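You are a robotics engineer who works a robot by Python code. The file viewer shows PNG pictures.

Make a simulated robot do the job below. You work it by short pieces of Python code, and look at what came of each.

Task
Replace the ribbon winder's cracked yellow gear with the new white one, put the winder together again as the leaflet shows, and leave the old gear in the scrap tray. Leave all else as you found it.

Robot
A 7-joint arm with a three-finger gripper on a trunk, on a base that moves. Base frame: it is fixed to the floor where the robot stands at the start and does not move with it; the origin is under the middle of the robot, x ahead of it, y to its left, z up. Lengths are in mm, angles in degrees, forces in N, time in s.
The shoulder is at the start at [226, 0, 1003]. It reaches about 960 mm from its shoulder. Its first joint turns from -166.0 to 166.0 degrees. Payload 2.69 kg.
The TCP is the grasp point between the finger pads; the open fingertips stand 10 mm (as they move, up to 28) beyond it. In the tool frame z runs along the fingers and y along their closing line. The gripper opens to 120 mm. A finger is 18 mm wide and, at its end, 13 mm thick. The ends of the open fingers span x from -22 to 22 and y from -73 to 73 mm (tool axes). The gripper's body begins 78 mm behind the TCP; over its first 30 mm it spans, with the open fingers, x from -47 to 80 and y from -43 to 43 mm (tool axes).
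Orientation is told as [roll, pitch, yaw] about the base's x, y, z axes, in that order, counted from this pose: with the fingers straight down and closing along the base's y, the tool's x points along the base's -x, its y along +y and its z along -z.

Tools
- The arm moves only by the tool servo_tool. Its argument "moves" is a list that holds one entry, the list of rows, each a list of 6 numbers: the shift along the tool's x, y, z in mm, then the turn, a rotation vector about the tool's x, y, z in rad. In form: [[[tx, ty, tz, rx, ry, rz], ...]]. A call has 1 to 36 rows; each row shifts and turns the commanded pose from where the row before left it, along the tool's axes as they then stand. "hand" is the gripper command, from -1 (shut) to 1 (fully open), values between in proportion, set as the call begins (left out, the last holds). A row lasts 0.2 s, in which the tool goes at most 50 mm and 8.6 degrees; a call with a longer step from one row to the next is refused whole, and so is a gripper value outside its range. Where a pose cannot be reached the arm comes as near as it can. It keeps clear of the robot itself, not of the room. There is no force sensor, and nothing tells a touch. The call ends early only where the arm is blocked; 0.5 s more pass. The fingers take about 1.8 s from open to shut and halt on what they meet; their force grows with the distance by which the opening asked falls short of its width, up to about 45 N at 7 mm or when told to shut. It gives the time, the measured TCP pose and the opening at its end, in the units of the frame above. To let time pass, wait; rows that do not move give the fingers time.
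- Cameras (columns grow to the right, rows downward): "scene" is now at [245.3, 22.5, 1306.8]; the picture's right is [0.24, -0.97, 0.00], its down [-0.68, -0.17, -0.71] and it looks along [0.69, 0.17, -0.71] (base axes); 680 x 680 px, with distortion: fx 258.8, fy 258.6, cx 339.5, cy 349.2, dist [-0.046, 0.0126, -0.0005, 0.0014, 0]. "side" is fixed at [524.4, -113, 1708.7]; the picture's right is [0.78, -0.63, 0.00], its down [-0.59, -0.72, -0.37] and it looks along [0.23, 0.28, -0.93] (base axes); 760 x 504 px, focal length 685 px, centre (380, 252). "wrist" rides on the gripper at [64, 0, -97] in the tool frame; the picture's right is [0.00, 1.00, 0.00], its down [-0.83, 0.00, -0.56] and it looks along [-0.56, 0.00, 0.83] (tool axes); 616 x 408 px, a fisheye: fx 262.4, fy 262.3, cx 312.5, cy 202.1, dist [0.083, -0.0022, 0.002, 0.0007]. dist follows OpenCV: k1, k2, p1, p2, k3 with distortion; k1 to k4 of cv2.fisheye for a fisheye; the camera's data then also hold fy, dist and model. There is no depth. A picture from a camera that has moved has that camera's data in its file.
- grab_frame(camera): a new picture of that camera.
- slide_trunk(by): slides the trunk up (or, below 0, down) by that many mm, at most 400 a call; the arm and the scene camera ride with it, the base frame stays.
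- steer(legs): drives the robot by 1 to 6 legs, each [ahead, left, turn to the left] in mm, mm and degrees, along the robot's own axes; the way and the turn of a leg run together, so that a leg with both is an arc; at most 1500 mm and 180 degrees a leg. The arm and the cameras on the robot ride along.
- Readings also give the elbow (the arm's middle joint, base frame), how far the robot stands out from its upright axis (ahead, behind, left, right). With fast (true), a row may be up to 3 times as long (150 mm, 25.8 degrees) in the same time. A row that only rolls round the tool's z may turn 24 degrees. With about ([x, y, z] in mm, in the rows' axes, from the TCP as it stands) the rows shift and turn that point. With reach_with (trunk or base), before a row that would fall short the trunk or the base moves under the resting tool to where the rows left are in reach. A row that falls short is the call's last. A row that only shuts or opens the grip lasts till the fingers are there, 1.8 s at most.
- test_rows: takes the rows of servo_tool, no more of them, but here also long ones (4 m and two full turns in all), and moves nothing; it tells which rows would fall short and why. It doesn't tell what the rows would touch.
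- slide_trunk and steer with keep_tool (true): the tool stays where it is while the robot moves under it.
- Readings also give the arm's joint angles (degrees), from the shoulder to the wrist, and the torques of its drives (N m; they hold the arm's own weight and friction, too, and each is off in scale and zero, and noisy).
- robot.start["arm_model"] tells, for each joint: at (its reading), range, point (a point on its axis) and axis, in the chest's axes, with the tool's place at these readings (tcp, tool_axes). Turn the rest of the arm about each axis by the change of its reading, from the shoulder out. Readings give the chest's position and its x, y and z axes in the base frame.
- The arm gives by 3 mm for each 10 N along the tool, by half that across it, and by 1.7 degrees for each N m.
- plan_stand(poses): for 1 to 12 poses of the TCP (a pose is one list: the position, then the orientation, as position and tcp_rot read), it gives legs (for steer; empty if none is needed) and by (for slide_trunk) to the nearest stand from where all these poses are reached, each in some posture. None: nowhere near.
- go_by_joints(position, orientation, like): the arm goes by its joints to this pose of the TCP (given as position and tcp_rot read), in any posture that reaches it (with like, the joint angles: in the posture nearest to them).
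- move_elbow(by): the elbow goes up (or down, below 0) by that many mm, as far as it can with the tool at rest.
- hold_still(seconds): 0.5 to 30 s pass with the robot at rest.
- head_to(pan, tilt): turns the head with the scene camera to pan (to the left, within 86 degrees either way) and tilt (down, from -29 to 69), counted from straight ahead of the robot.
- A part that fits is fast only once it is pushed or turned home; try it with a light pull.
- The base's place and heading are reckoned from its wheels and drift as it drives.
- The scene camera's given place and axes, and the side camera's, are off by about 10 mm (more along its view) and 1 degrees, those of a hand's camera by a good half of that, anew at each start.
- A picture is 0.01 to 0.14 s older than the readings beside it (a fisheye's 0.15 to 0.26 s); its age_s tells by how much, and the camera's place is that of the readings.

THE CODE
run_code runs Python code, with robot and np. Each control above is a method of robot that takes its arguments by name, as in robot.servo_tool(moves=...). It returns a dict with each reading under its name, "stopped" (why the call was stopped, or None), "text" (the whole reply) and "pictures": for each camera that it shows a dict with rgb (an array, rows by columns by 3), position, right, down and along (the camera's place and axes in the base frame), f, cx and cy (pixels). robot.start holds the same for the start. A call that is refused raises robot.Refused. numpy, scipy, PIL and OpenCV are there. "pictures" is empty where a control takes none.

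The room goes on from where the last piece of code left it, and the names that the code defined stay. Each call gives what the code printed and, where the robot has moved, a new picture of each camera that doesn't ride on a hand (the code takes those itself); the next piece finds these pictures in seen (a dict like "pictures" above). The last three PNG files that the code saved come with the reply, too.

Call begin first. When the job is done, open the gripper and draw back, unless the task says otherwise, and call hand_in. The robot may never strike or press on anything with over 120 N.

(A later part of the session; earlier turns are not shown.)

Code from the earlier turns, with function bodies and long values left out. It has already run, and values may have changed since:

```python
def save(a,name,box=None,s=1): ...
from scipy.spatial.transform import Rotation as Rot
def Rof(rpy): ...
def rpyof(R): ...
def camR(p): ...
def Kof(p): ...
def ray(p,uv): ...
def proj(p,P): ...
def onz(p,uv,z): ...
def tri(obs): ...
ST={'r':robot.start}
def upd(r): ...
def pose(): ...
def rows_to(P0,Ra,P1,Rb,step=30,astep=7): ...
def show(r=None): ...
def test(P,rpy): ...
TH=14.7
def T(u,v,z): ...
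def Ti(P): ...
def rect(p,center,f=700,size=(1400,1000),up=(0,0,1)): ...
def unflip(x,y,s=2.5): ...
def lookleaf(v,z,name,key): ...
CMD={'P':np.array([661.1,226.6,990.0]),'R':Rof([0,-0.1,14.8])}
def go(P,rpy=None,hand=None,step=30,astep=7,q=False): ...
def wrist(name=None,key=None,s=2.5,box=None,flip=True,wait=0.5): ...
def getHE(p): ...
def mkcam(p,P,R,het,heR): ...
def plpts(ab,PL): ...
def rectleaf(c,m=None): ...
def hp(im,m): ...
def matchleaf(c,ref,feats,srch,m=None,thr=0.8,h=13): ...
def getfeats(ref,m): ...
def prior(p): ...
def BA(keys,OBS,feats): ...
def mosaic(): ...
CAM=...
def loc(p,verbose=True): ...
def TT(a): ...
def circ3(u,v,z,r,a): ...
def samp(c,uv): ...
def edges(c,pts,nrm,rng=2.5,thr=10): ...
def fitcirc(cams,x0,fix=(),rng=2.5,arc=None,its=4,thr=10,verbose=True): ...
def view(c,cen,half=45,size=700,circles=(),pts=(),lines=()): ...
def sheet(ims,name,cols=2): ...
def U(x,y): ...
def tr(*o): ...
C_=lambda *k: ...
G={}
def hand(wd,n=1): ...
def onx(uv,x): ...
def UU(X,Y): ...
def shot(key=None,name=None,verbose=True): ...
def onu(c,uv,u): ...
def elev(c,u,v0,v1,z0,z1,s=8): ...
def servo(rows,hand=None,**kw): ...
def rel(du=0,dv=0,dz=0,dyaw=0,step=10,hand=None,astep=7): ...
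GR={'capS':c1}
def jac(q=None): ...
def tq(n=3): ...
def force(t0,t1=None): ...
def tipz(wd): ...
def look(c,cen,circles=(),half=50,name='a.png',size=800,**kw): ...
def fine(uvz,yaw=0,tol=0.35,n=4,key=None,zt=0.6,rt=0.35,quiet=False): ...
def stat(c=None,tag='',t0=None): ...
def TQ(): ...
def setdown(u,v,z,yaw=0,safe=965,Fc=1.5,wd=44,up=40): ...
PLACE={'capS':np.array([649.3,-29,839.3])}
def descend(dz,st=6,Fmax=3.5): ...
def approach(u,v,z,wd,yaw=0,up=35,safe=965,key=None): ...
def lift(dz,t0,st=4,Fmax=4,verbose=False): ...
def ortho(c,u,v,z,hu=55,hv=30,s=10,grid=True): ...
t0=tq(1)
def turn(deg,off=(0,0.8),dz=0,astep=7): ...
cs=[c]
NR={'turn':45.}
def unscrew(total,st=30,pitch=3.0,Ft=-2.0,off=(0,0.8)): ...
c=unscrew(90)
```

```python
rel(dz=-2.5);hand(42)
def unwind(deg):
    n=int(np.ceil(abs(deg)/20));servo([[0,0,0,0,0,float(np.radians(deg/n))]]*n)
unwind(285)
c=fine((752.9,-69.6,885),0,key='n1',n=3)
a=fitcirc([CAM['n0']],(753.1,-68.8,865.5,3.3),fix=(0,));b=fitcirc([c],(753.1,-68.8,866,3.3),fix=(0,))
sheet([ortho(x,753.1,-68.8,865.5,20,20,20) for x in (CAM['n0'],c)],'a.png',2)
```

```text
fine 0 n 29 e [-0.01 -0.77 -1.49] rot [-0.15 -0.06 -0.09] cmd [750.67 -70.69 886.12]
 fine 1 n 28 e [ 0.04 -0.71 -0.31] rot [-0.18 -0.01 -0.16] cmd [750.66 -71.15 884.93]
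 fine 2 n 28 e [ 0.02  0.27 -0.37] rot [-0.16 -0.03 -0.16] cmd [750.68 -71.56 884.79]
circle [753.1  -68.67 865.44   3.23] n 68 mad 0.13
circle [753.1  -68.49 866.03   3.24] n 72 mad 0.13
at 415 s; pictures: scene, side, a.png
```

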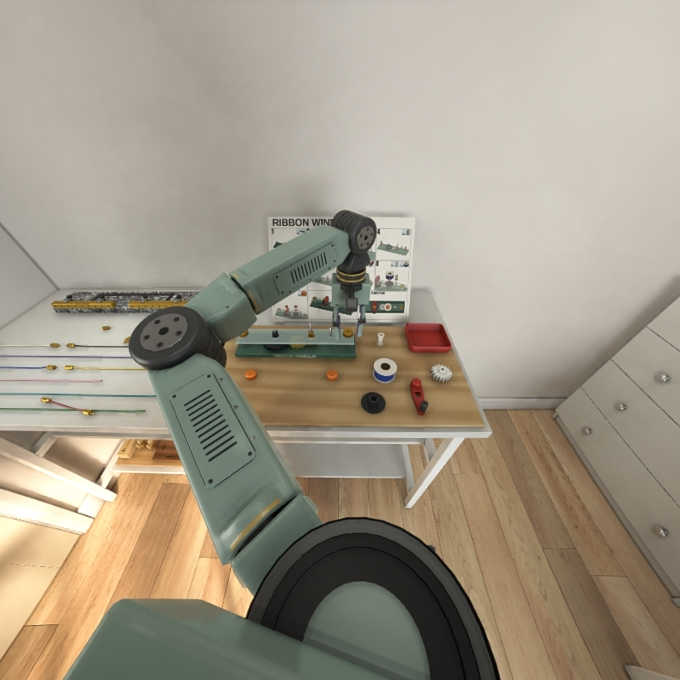

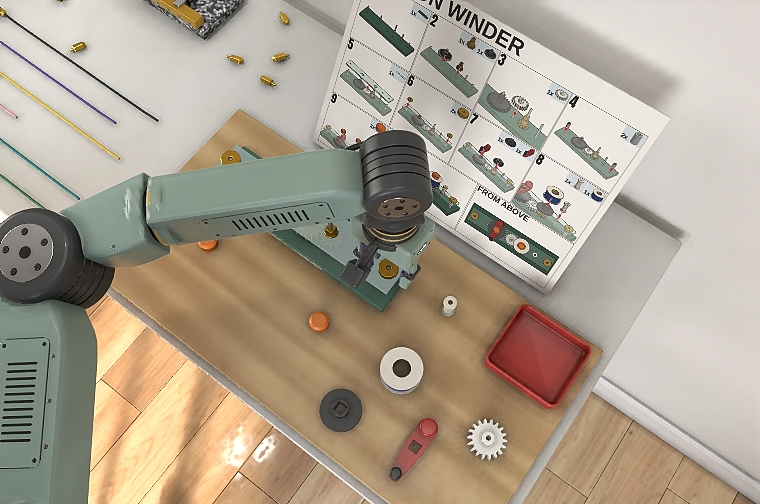

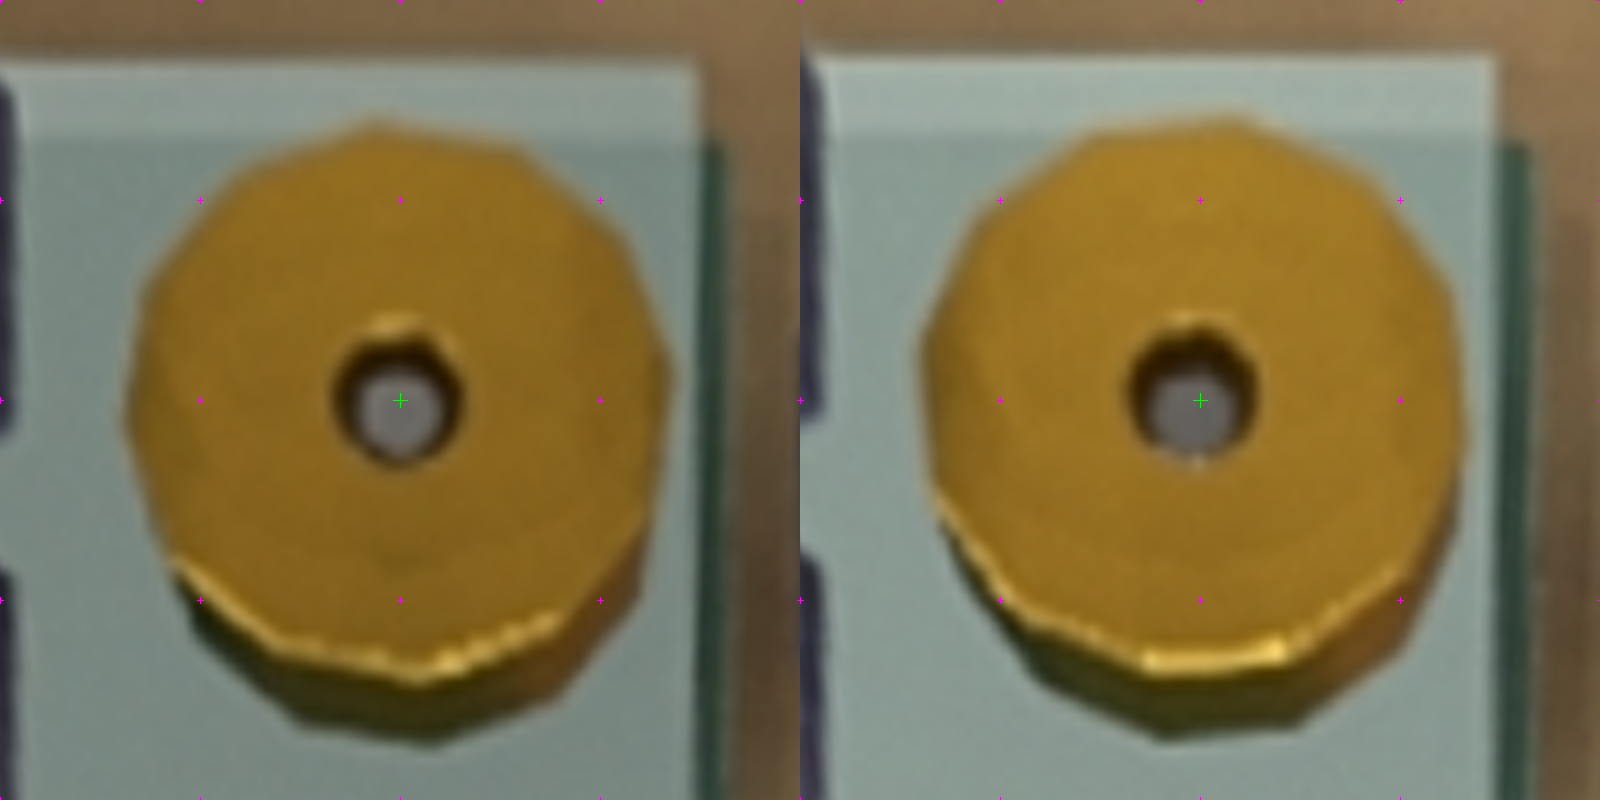

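```python
def stroke_out(u,v,z,yaw0=-15,total=300,key=None,Ft=-2.5):
    o=Ti(Rof([0,0,TH+yaw0])@np.array([0,0.8,0]))
    go(CMD['P'],[0,0,TH+yaw0],q=True);c=fine((u-o[0],v-o[1],z),yaw0,key=key,n=3,tol=0.55,quiet=True)
    t0=tq(1);hand(20,2);c=stat(tag='grip',t0=t0);zs=Ti(CMD['P'])[2];log=[]
    for i in range(total//30):
        F=force(t0);dz=30/360+np.clip((F[2]-Ft)*0.2,-0.6,0.7)
        turn(30,(0,0.8),dz,astep=8);NR['turn']+=30;upd(robot.hold_still(seconds=0.5));F=force(t0);rise=Ti(CMD['P'])[2]-zs
        log.append('%d:%.1f F%s t%.2f'%(NR['turn'],rise,F.round(1),TQ()[6]))
        if rise>3.2 and F[2]>-2:
            print(log);print('FREE?');return True,t0
    print(log);return False,t0
def release_unwind(yaw0=-15):
    cur=rpyof(CMD['R'])[2]-TH;d=(cur-yaw0+30)%360-30
    rel(dz=-0.7);hand(40);unwind(d)
for k in range(2):
    free,t0=stroke_out(753.0,-68.8,884.3+NR['turn']/360,key='nr%d'%k)
    if free:break
    release_unwind()
c=shot('n2');b=fitcirc([c],(753.1,-68.8,866+NR['turn']/360-0.5,3.3),fix=(0,))
sheet([ortho(x,753.1,-68.8,865.5,20,20,20) for x in (CAM['n0'],c)],'a.png',2)
```

```text
 fine 1 n 37 e [-0.    0.48  0.34] rot [-0.13 -0.02  0.27] cmd [751.39 -71.34 884.39]
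grip n 34 true [753.49 -69.45 884.75] t-c [2.1  1.9  0.36] rpy [  0.11   0.46 -14.82] w 26.3 F [1.01 0.19 0.09]
['315:0.6 F[-0.3  0.2 -2.5] t0.00', '345:0.7 F[-1.1  0.2 -2.3] t0.00', '375:0.8 F[-2.5  0.3 -4.8] t-0.04', '405:0.4 F[-2.3  0.3 -2.3] t-0.03', '435:0.6 F[-3.1  0.1 -1.7] t-0.03', '465:0.8 F[-4.  -0.1 -1.4] t-0.06', '495:1.1 F[-4.8 -0.3 -0.7] t-0.01', '525:1.5 F[-5.4 -0.5 -3.6] t0.00', '555:1.4 F[-5.4 -0.3 -3.7] t0.04', '585:1.2 F[-2.  -0.6 -2.8] t-0.09']
 fine 2 n 36 e [-0.19 -0.58 -0.5 ] rot [-0.18 -0.12 -0.22] cmd [750.69 -71.38 885.39]
grip n 34 true [752.1  -68.69 886.45] t-c [1.41 2.69 1.06] rpy [  0.17   0.2  -14.76] w 25.9 F [-0.2   0.37  0.14]
['615:0.6 F[-3.7 -0.2 -1.8] t-0.08', '645:0.8 F[-1.3 -2.5 -1.2] t-0.05', '675:1.2 F[-1.1 -2.7 -1.5] t-0.05', '705:1.5 F[ 0.5 -2.6 -1.5] t-0.06', '735:1.8 F[ 2.3 -3.  -3.4] t-0.07', '765:1.6 F[ 1.7 -3.3 -1.3] t-0.09', '795:2.0 F[ 3.7 -2.3 -2.4] t-0.07', '825:2.1 F[ 0.6  0.3 -2.1] t-0.05', '855:2.2 F[ 0.2  0.4 -0.4] t-0.05', '885:2.7 F[-3.1  1.4 -1.5] t-0.05']
loc n 37 rms 0.06 tcp [752.34 -69.06 888.45] rpy [ -0.14  -0.01 -15.1 ] -cmd [2.22 1.75 1.02]
circle [753.1  -68.52 866.94   3.24] n 72 mad 0.12
at 469 s; pictures: scene, side, a.png
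```

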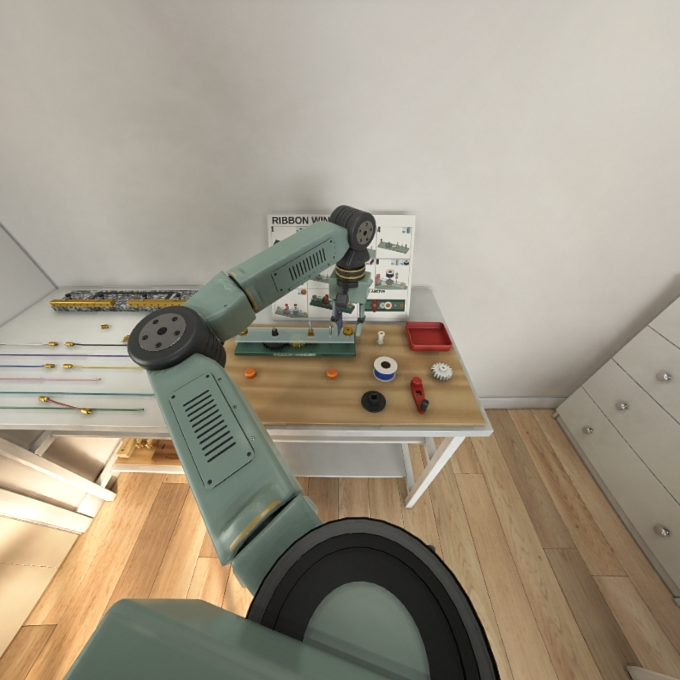

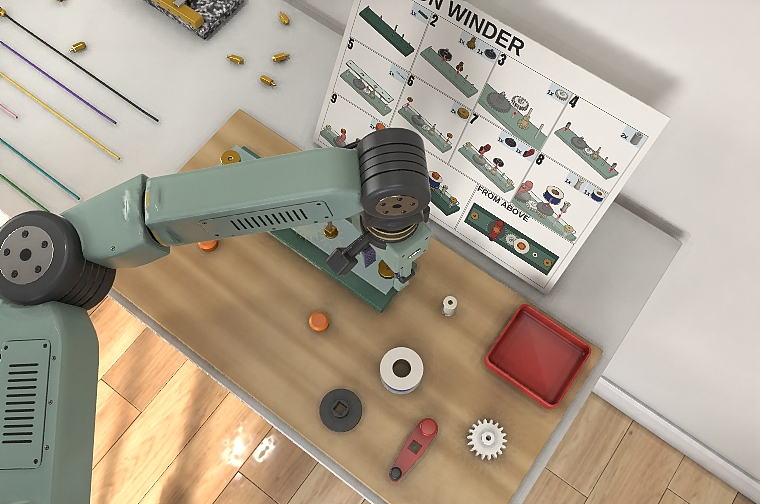

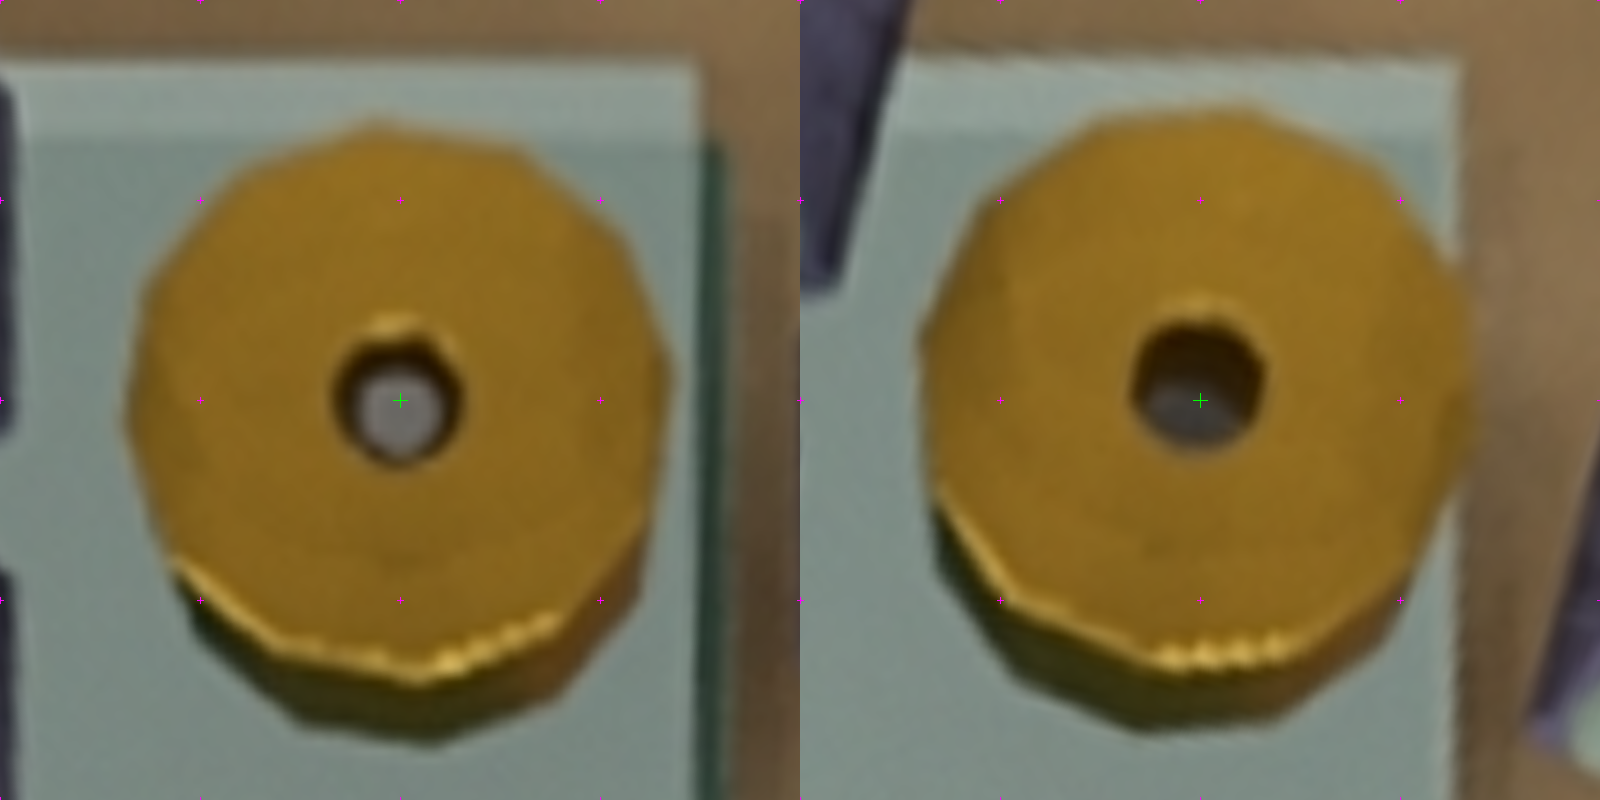

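```python
o=Ti(Rof([0,0,TH-15])@np.array([0,0.8,0]))
c=fine((753.0-o[0],-68.7-o[1],885.8),-15,n=3,tol=0.55,quiet=True)
t0=tq(1);hand(20,2);GR['nutR2']=c=stat(tag='grip',t0=t0)
for i in range(4):
    rel(dz=1);c=stat(t0=t0)
    if force(t0)[2]<-6:break
look(c,(753,-69,862),[],40)
```

```text
fine 1 n 36 e [ 0.5  -0.21 -0.39] rot [ 0.15 -0.02  0.06] cmd [750.34 -70.98 885.03]
grip n 33 true [752.33 -69.33 886.22] t-c [1.98 1.65 1.19] rpy [ -0.14   0.05 -14.97] w 26.4 F [ 0.12 -0.07  0.04]
 n 33 true [752.34 -69.33 886.26] t-c [1.99 1.65 0.23] rpy [ -0.12   0.08 -14.99] w 26.4 F [ 0.12 -0.03 -2.92]
 n 33 true [752.31 -69.35 886.34] t-c [ 1.97  1.63 -0.69] rpy [ -0.09   0.06 -15.  ] w 26.4 F [ 2.66 -0.14 -4.69]
 n 33 true [752.35 -69.35 886.36] t-c [ 2.01  1.63 -1.67] rpy [ -0.08   0.17 -15.02] w 26.4 F [-0.87  0.15 -7.66]
at 475 s; pictures: scene, side, a.png
```

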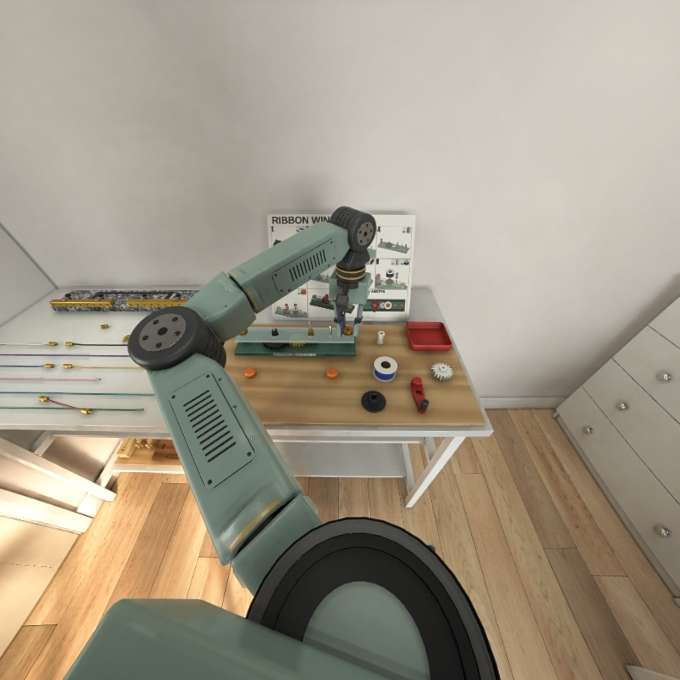

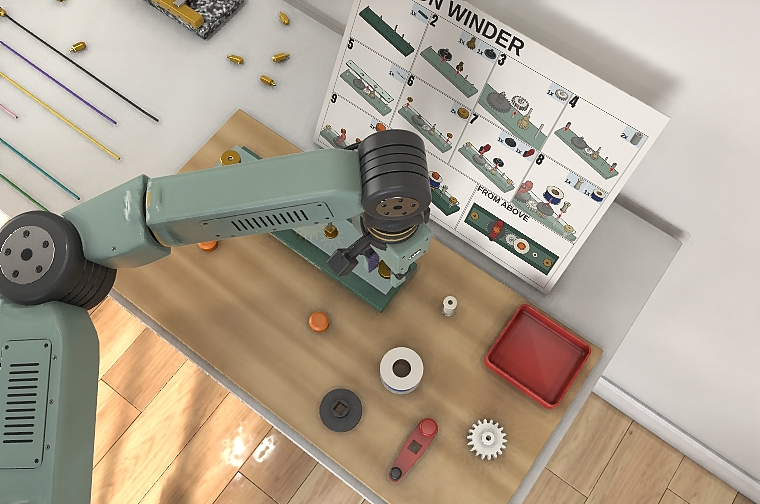

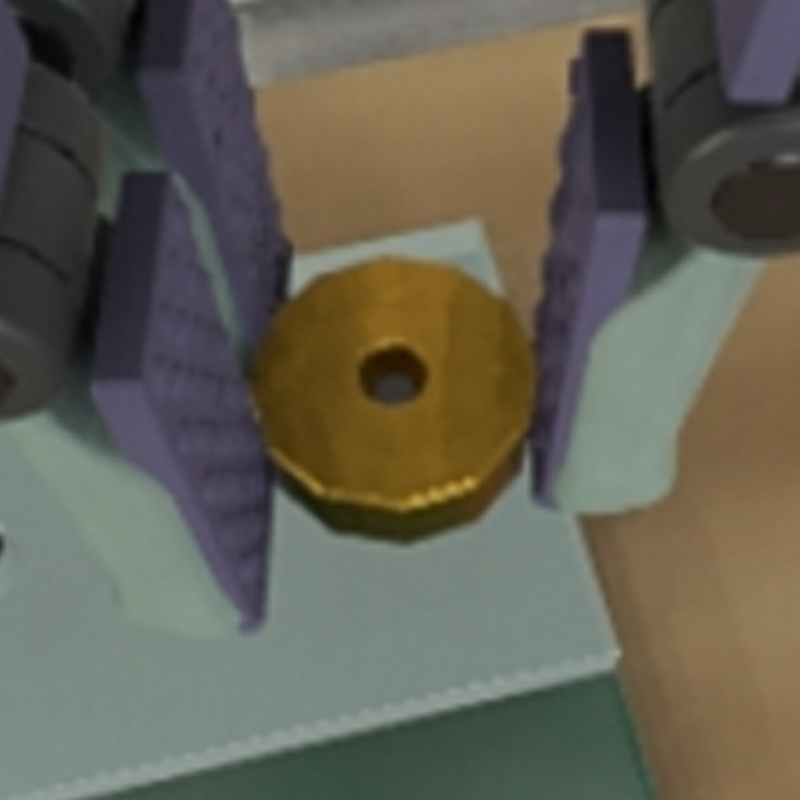

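```python
rel(dz=-3);hand(40)
def nutz(c,u=753.1,v=-68.8):
    b=fitcirc([c],(u,v,865.5+NR['turn']/420,3.3),fix=(0,),verbose=False);return b
for k in range(3):
    free,t0=stroke_out(753.0,-68.7,884.0+NR['turn']/400,key='nr%d'%(k+2))
    print('  nut before this stroke',nutz(CAM['nr%d'%(k+2)]))
    if free:break
    release_unwind()
c=shot('n3');print(nutz(c))
look(c,(753,-69,862),[],40)
```

```text
fine 1 n 36 e [-0.2  -0.54 -0.26] rot [ 0.07 -0.05  0.02] cmd [751.32 -71.28 885.37]
grip n 33 true [752.87 -69.48 886.45] t-c [1.55 1.8  1.08] rpy [ -0.12   0.07 -15.  ] w 26.3 F [-0.33 -0.66 -0.38]
['915:0.5 F[-3.5 -1.   0. ] t-0.06', '945:1.1 F[-0.8  0.5 -2.2] t0.00', '975:1.3 F[-1.9 -1.1 -2.1] t-0.02', '1005:1.4 F[-2.3 -0.3 -2.3] t0.00', '1035:1.5 F[-2.6 -0.2  0.9] t-0.04', '1065:2.3 F[-3.4 -3.5 -1.5] t-0.06', '1095:2.6 F[-5.2 -0.4 -3.4] t0.02', '1125:2.5 F[-5.2 -0.4 -3.6] t0.01', '1155:2.4 F[-4.8  1.8 -1.7] t-0.03', '1185:2.6 F[-7.8 -0.4 -3.2] t-0.10']
  nut before this stroke [753.1  -68.46 866.87   3.27]
 fine 1 n 36 e [ 0.16 -0.36 -0.45] rot [-0.2  -0.08  0.02] cmd [750.85 -70.91 886.17]
grip n 34 true [752.84 -69.3  887.45] t-c [1.99 1.61 1.28] rpy [  0.15   0.05 -15.1 ] w 26.6 F [ 0.58 -0.62  0.27]
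['1215:0.6 F[-0.1 -2.8  0.5] t-0.06', '1245:1.3 F[-1.3 -0.2 -2.5] t-0.05', '1275:1.4 F[-2.5 -0.5 -4.7] t0.00', '1305:1.0 F[-2.3 -0.4 -1.8] t-0.01', '1335:1.3 F[-3.4  0.4 -1.8] t-0.02', '1365:1.5 F[-4.1 -0.2 -1.3] t0.02', '1395:1.8 F[-4.8 -3.1 -1.3] t-0.07', '1425:2.2 F[-4.1 -3.6 -0.5] t-0.08', '1455:2.6 F[-3.6 -3.2  0.4] t-0.02', '1485:3.3 F[-4.6 -0.4  1.9] t0.01']
FREE?
  nut before this stroke [753.1  -68.45 868.08   3.23]
loc n 24 rms 0.07 tcp [751.8  -69.31 890.22] rpy [ -0.15   0.22 -75.15] -cmd [1.51 1.03 0.75]
[753.1  -70.32 867.45   3.34]
at 523 s; pictures: scene, side, a.png
```

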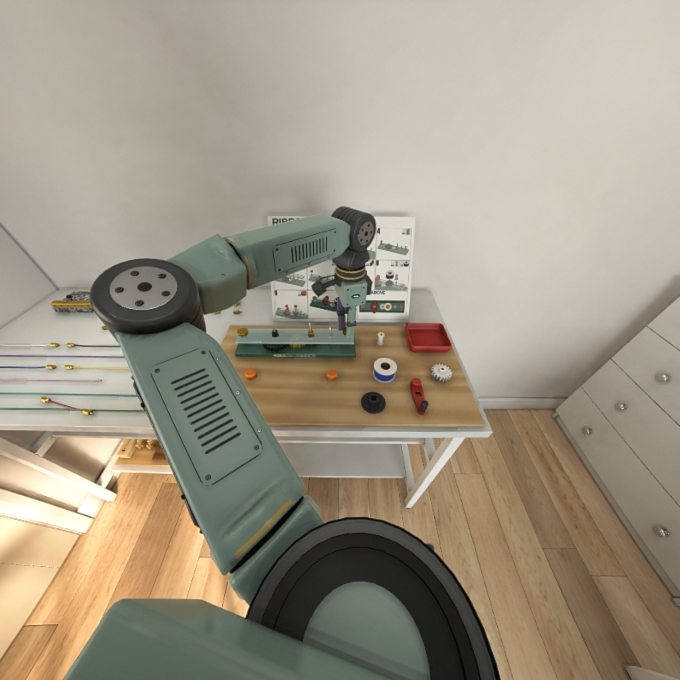

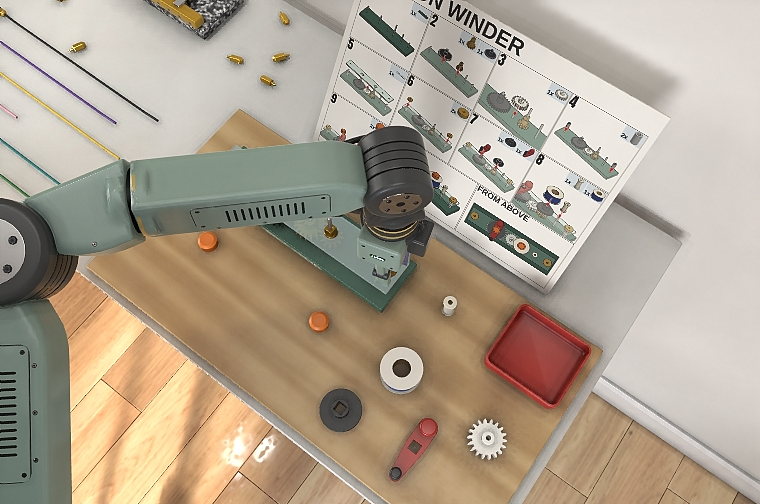

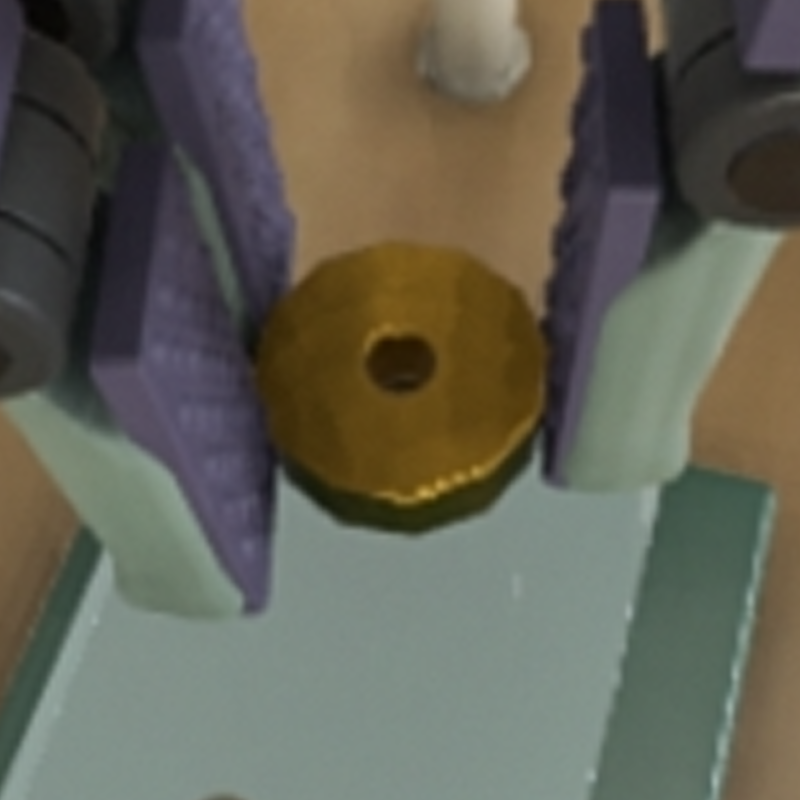

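```python
for i in range(5):
    rel(dz=1);c=stat(t0=t0)
    if force(t0)[2]<-6:break
look(c,(753,-69,862),[],40)
```

```text
n 25 true [751.86 -69.38 891.85] t-c [1.57 0.96 1.38] rpy [ -0.13   0.23 -75.14] w 26.6 F [-4.47 -0.47  1.87]
 n 25 true [751.46 -69.5  892.88] t-c [1.17 0.85 1.41] rpy [ -0.15   0.23 -75.14] w 26.6 F [-4.77 -0.39  1.47]
 n 26 true [751.62 -69.34 893.58] t-c [1.33 1.01 1.1 ] rpy [ -0.16   0.1  -75.14] w 26.6 F [-4.38 -2.82  1.71]
 n 26 true [751.85 -69.29 894.3 ] t-c [1.56 1.05 0.82] rpy [ -0.15   0.21 -75.1 ] w 26.6 F [-3.72 -1.16  0.67]
 n 26 true [751.95 -69.19 895.3 ] t-c [1.66 1.16 0.82] rpy [ -0.16   0.11 -75.13] w 26.6 F [-4.25 -2.8   1.9 ]
at 528 s; pictures: scene, side, a.png
```

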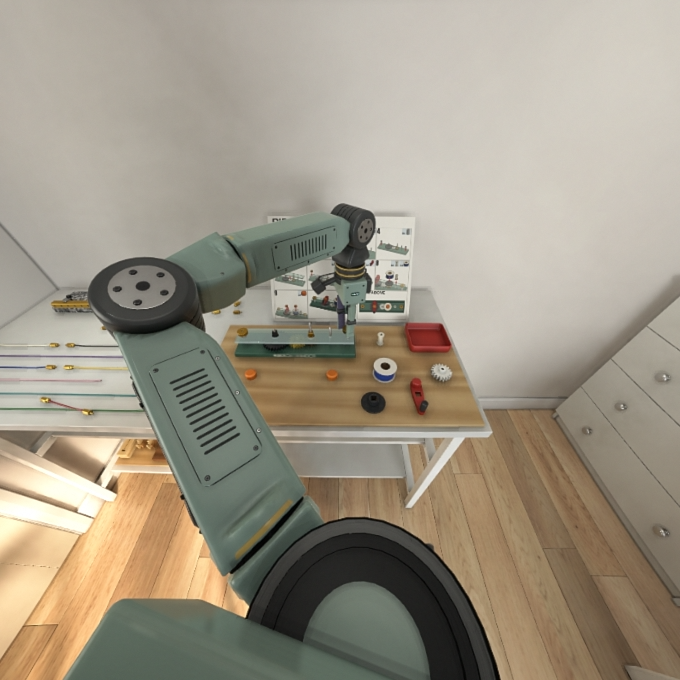

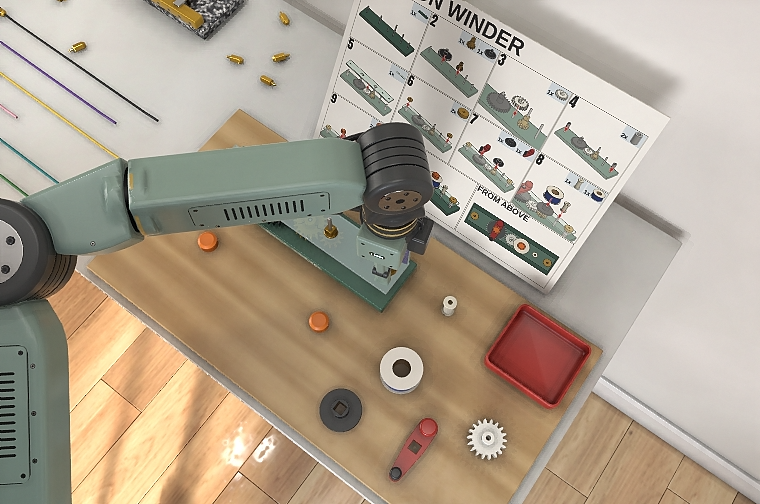

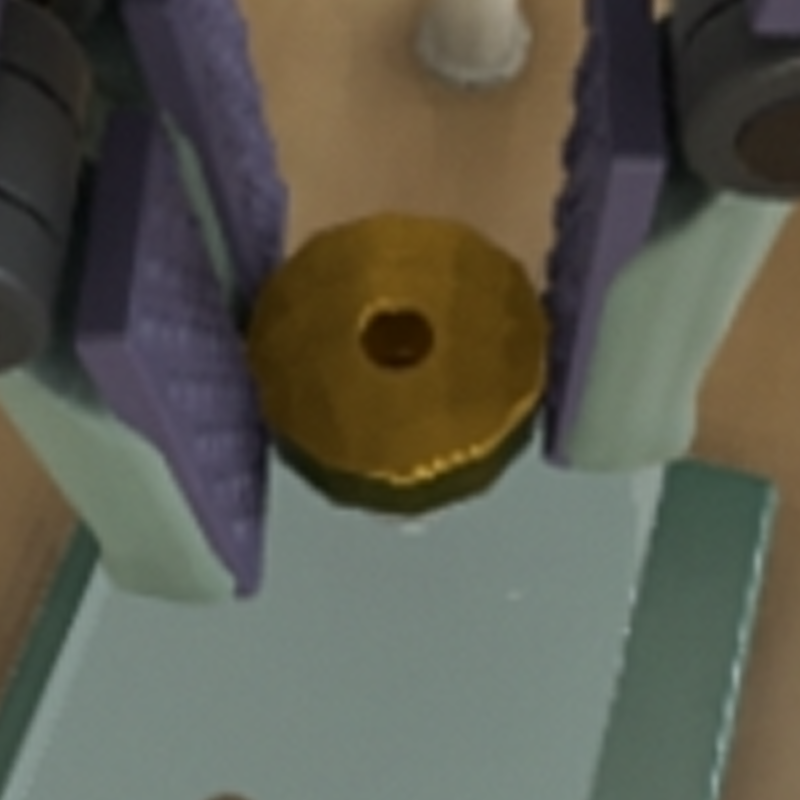

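```python
lift(12,TQ(),4);rel(dz=45,step=15)
unwind(285);c=stat();CAM['nrh']=c
PLACE['nutR']=setdown(575,-40,842.5,Fc=1.2)
rel(dz=0.6);hand(42);rel(dz=50,step=10);c=shot('np')
look(c,(575,-40,820),[],50,'c.png',600)
go(T(575,-40,965),q=True)
test(T(754.5,208,965),[0,0,TH]);test(T(754.5,208,884),[0,0,TH])
go(T(754.5,208,965),[0,0,TH+10]);go(T(754.5,208,915),[0,0,TH+10]);c=shot('nl0')
G['nutLh']=fitcirc([c]+C_('c10','c9','k0','k1'),(754.5,208,865.5,3.3))
sheet([ortho(c,754.5,208,865.5,20,20,20)],'a.png',1)
```

```text
n 50 true [752.69 -68.33 952.18] t-c [2.41 2.02 0.7 ] rpy [ 0.14 -0.04 -0.05] w 26.6 F 
contact cmd [575.  -40.  837.5] meas [576.06 -37.41 840.5 ] F [0.24 0.29 3.29] i 10
loc n 11 rms 0.05 tcp [577.38 -38.73 889.28] rpy [ 0.06 -0.11  0.09] -cmd [2.38 1.27 1.18]
every row is in reach
every row is in reach
t 558.8 cmd [754.5 208.  965. ] err [1.4  2.27 1.7 ] [ 0.1   0.27 -0.2 ] w 42.4 q [-76.9, 105.1, 79.3, 68.9, 79.4, 105.5, 160.8]
t 559.7 cmd [754.5 208.  915. ] err [1.73 3.94 1.1 ] [ 0.41  0.3  -0.2 ] w 42.4 q [-78.5, 101.2, 81.6, 73.4, 81.9, 101.4, 159.2]
loc n 48 rms 0.04 tcp [756.6  210.31 916.34] rpy [0.28 0.   9.68] -cmd [2.1  2.31 1.34]
circle [754.76 208.65 863.05   1.96] n 335 mad 0.14
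at 560 s; pictures: scene, side, c.png, a.png
```

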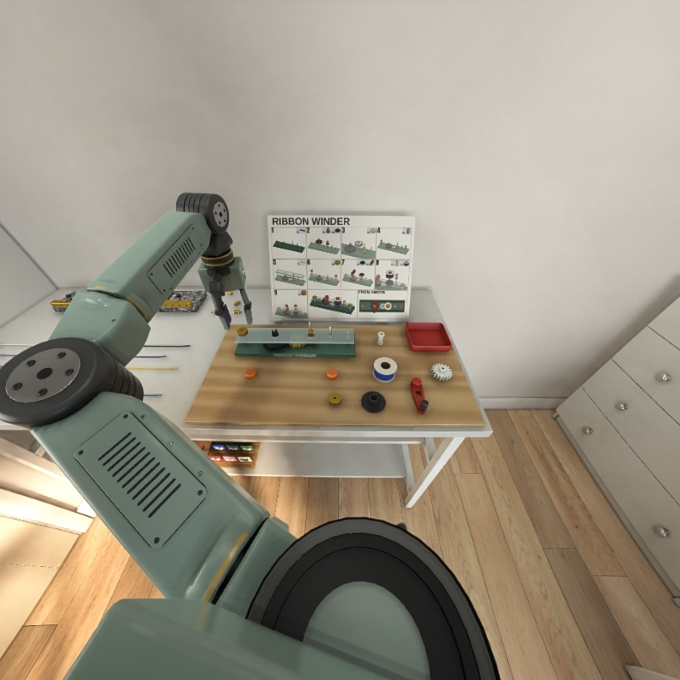

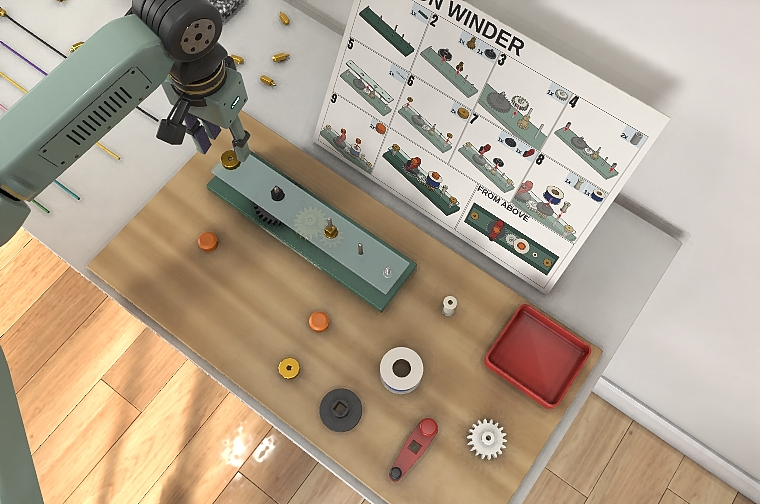

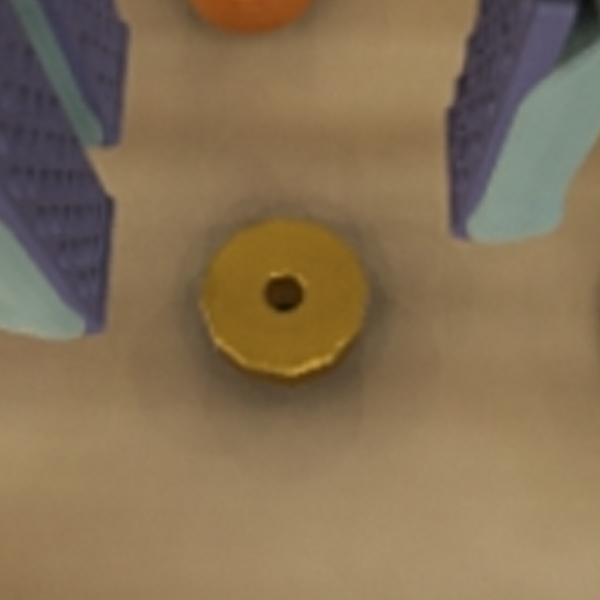

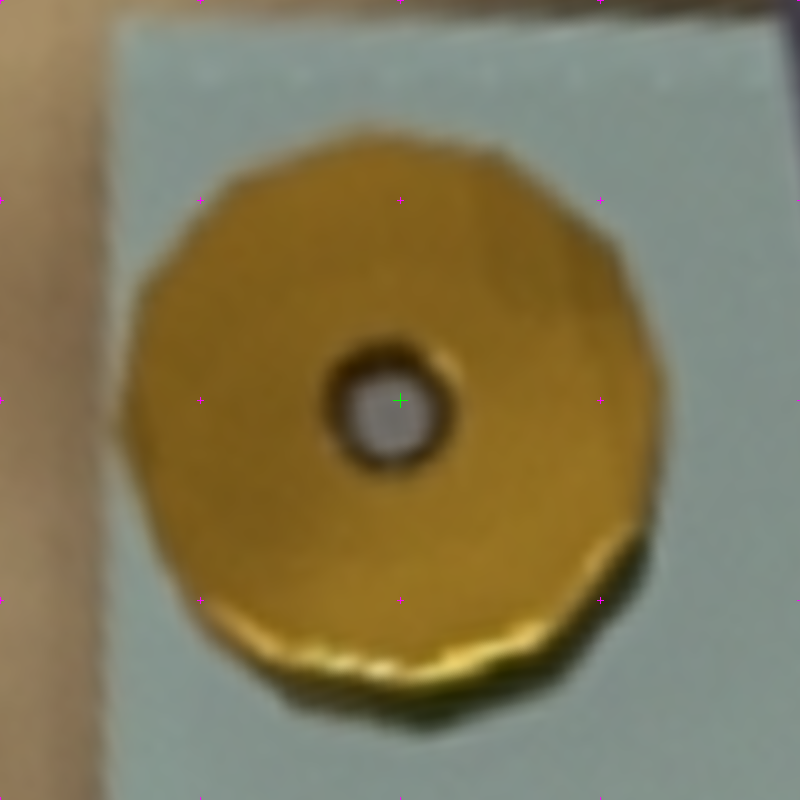

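```python
def anchor(c):
    CMD['P']=c['P'].copy()
anchor(c)
NR['turn']=0
go(T(754.7,207.8,915),[0,0,TH+19.5],q=True);descend(30)
for k in range(3):
    free,t0=stroke_out(754.5,208.55,884.0+NR['turn']/400,yaw0=19.5,key='nl%d'%(k+1))
    print('  nut before this stroke',nutz(CAM['nl%d'%(k+1)],754.5,208.6))
    if free:break
    release_unwind(19.5)
c=shot('n3');print(nutz(c,754.5,208.6))
look(c,(754.5,208.6,862),[],40)
```

```text
fine 1 n 25 e [-0.04  0.25 -0.36] rot [-0.19 -0.15 -0.14] cmd [754.7  207.93 883.8 ]
grip n 27 true [755.17 208.19 883.83] t-c [0.48 0.26 0.04] rpy [ 0.33 -0.1  19.65] w 26.6 F [ 3.54  0.77 -1.81]
['30:0.2 F[ 3.8  2.5 -1.2] t-0.10', '60:0.6 F[ 2.3  0.7 -4. ] t-0.08', '90:0.4 F[-1.3  2.1 -5. ] t-0.07', '120:-0.1 F[-2.9 -1.3 -2.2] t0.03', '150:0.1 F[-2.4 -1.6 -4.7] t-0.01', '180:-0.3 F[-3.3 -4.1 -2.8] t-0.12', '210:-0.3 F[-0.5 -4.4 -2.5] t-0.06', '240:-0.2 F[-1.4 -5.  -1.7] t-0.01', '270:0.1 F[-0.8 -3.1 -0.8] t-0.07', '300:0.5 F[-1.8 -4.7 -1.4] t-0.06']
  nut before this stroke [754.5  208.69 865.2    3.31]
 fine 1 n 25 e [ 0.39 -0.22 -0.13] rot [-0.06 -0.17 -0.02] cmd [754.1  207.99 884.18]
grip n 28 true [754.4  207.9  885.01] t-c [ 0.29 -0.09  0.82] rpy [ 0.16  0.14 19.57] w 26.8 F [ 0.26 -0.01 -0.3 ]
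['330:0.5 F[3.1 0.1 0.3] t-0.08', '360:1.2 F[ 2.8 -2.2 -0.2] t-0.07', '390:1.7 F[ 2.5 -2.7 -1.3] t-0.03', '420:2.0 F[ 2.1 -1.2 -3.3] t-0.06', '450:1.9 F[ 1.5 -2.1 -3.1] t-0.02', '480:1.9 F[ 2.3  0.1 -1. ] t-0.06', '510:2.3 F[ 1.8  0.3 -1. ] t-0.08', '540:2.7 F[ 0.9 -0.2 -0.5] t-0.04', '570:3.2 F[-3.   0.1 -3.7] t0.00', '600:3.0 F[-4.7  0.3 -3.7] t-0.08']
  nut before this stroke [754.5  208.82 865.33   3.32]
 fine 1 n 26 e [ 0.46 -0.1   0.04] rot [-0.01  0.   -0.06] cmd [754.49 208.09 884.81]
grip n 29 true [754.35 207.87 885.66] t-c [-0.15 -0.22  0.84] rpy [ 0.03  0.03 19.55] w 26.7 F [ 0.2  -0.07 -0.57]
['630:0.5 F[ 0.4 -0.3  0.5] t0.02', '660:1.2 F[-0.7 -0.8 -0. ] t0.02', '690:1.7 F[ 1.4 -3.  -2.2] t-0.04', '720:1.9 F[-2.  -1.4 -2.4] t-0.01', '750:2.0 F[-2.7 -4.  -4.8] t-0.10', '780:1.6 F[-3.6 -1.8 -4.7] t0.01', '810:1.3 F[-4.1 -2.5 -1.7] t0.03', '840:1.5 F[-3.3  0.5 -1.5] t-0.07', '870:1.8 F[-4.7 -3.5 -3.7] t0.04', '900:1.6 F[-4.6 -3.4 -1.1] t0.04']
  nut before this stroke [754.5  209.04 865.62   3.33]
loc n 28 rms 0.03 tcp [753.41 207.61 886.72] rpy [ 0.14 -0.   19.28] -cmd [-0.3  -0.62  0.96]
[754.5  209.02 866.41   3.32]
at 643 s; pictures: scene, side, a.png
```

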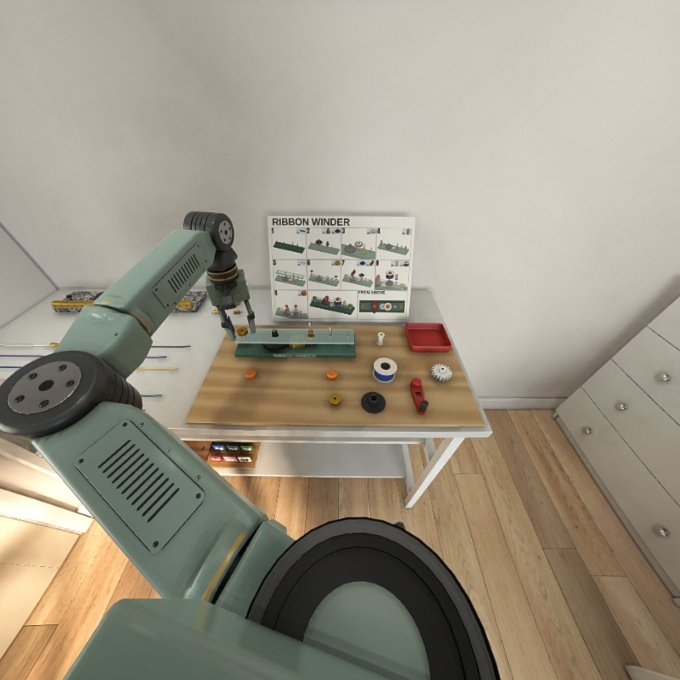

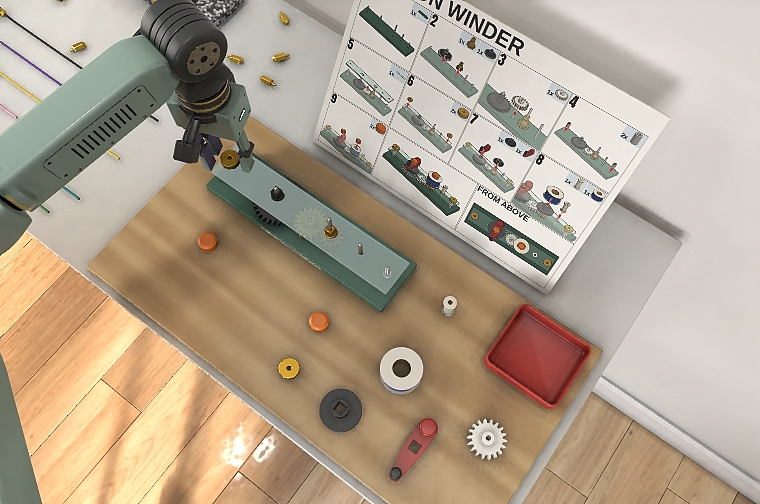

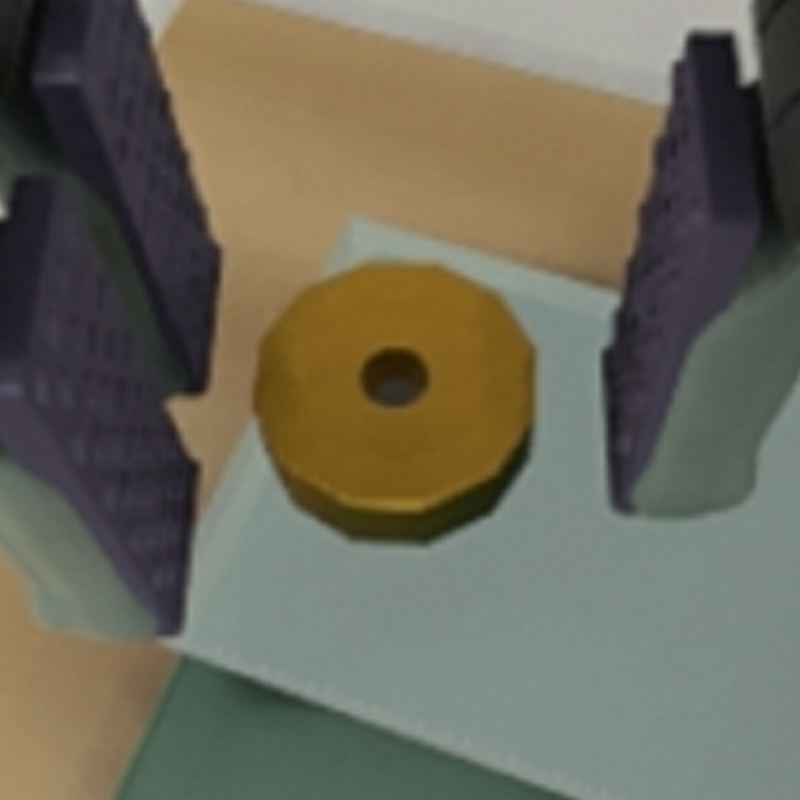

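```python
for k in range(2):
    free,t0=stroke_out(754.1,208.6,884.0+NR['turn']/400,yaw0=19.5,key='nl%d'%(k+4))
    print('  nut before this stroke',nutz(CAM['nl%d'%(k+4)],754.5,208.6))
    if free or k==1:break
    release_unwind(19.5)
for i in range(4):
    rel(dz=1);c=stat(t0=t0)
    if force(t0)[2]<-6:break
look(c,(754.5,208.6,862),[],40)
```

```text
fine 2 n 25 e [-0.03 -0.74  0.4 ] rot [-0.11 -0.14  0.15] cmd [754.96 208.4  885.38]
grip n 28 true [754.85 208.51 886.  ] t-c [-0.11  0.11  0.61] rpy [ 0.16  0.02 19.32] w 26.2 F [ 0.07 -0.09  0.22]
['930:0.6 F[-0.5 -0.3  0.6] t0.04', '960:1.3 F[-1.9 -0.2 -4.8] t-0.02', '990:0.9 F[-4.8 -1.1 -2.9] t-0.05', '1020:1.0 F[-4.7 -1.2 -3. ] t-0.06', '1050:0.9 F[-6.4 -3.2 -2. ] t-0.05', '1080:1.1 F[-6.2 -3.8 -2.3] t-0.05', '1110:1.3 F[-4.4 -6.  -2.3] t-0.07', '1140:1.4 F[-3.9 -4.7 -1.9] t-0.06', '1170:1.6 F[-1.3 -4.9 -1.5] t-0.07', '1200:1.9 F[-1.3 -4.8 -2. ] t-0.09']
  nut before this stroke [754.5  209.04 866.62   3.36]
 fine 2 n 28 e [ 0.54  0.52 -0.09] rot [-0.01 -0.03 -0.09] cmd [754.72 207.47 886.45]
grip n 30 true [753.69 207.81 887.19] t-c [-1.04  0.33  0.73] rpy [ 0.1   0.17 19.4 ] w 26.5 F [-2.92  0.66 -0.25]
['1230:0.5 F[-0.1 -3.   0.1] t-0.08', '1260:1.1 F[-0.5 -1.4 -2.6] t-0.01', '1290:1.2 F[ 1.8 -3.2 -2.5] t-0.04', '1320:1.3 F[ 2.4 -1.1 -2.6] t-0.09', '1350:1.4 F[4.4 0.8 0.5] t-0.03', '1380:2.0 F[ 0.7  0.7 -1.7] t-0.07', '1410:2.3 F[ 0.4  0.3 -1.6] t-0.07', '1440:2.5 F[-2.8  0.7 -3.9] t-0.05', '1470:2.3 F[-3.9 -1.6  1.5] t-0.01', '1500:3.1 F[-5.2 -2.2  1.8] t0.02']
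  nut before this stroke [754.5  209.04 868.09   3.28]
 n 22 true [753.57 207.91 891.05] t-c [-0.37  0.29  0.48] rpy [ -0.11   0.31 -40.59] w 26.5 F [-4.11 -2.58  0.79]
 n 22 true [753.67 208.   891.85] t-c [-0.26  0.38  0.28] rpy [ -0.12   0.3  -40.62] w 26.5 F [-4.04 -2.83  1.04]
 n 22 true [753.71 207.96 892.88] t-c [-0.23  0.34  0.31] rpy [ -0.14   0.35 -40.61] w 26.5 F [-4.11 -2.88  0.85]
 n 22 true [753.61 207.53 894.53] t-c [-0.32 -0.09  0.96] rpy [ -0.16   0.5  -40.61] w 26.5 F [-5.02 -0.93  0.02]
at 694 s; pictures: scene, side, a.png
```

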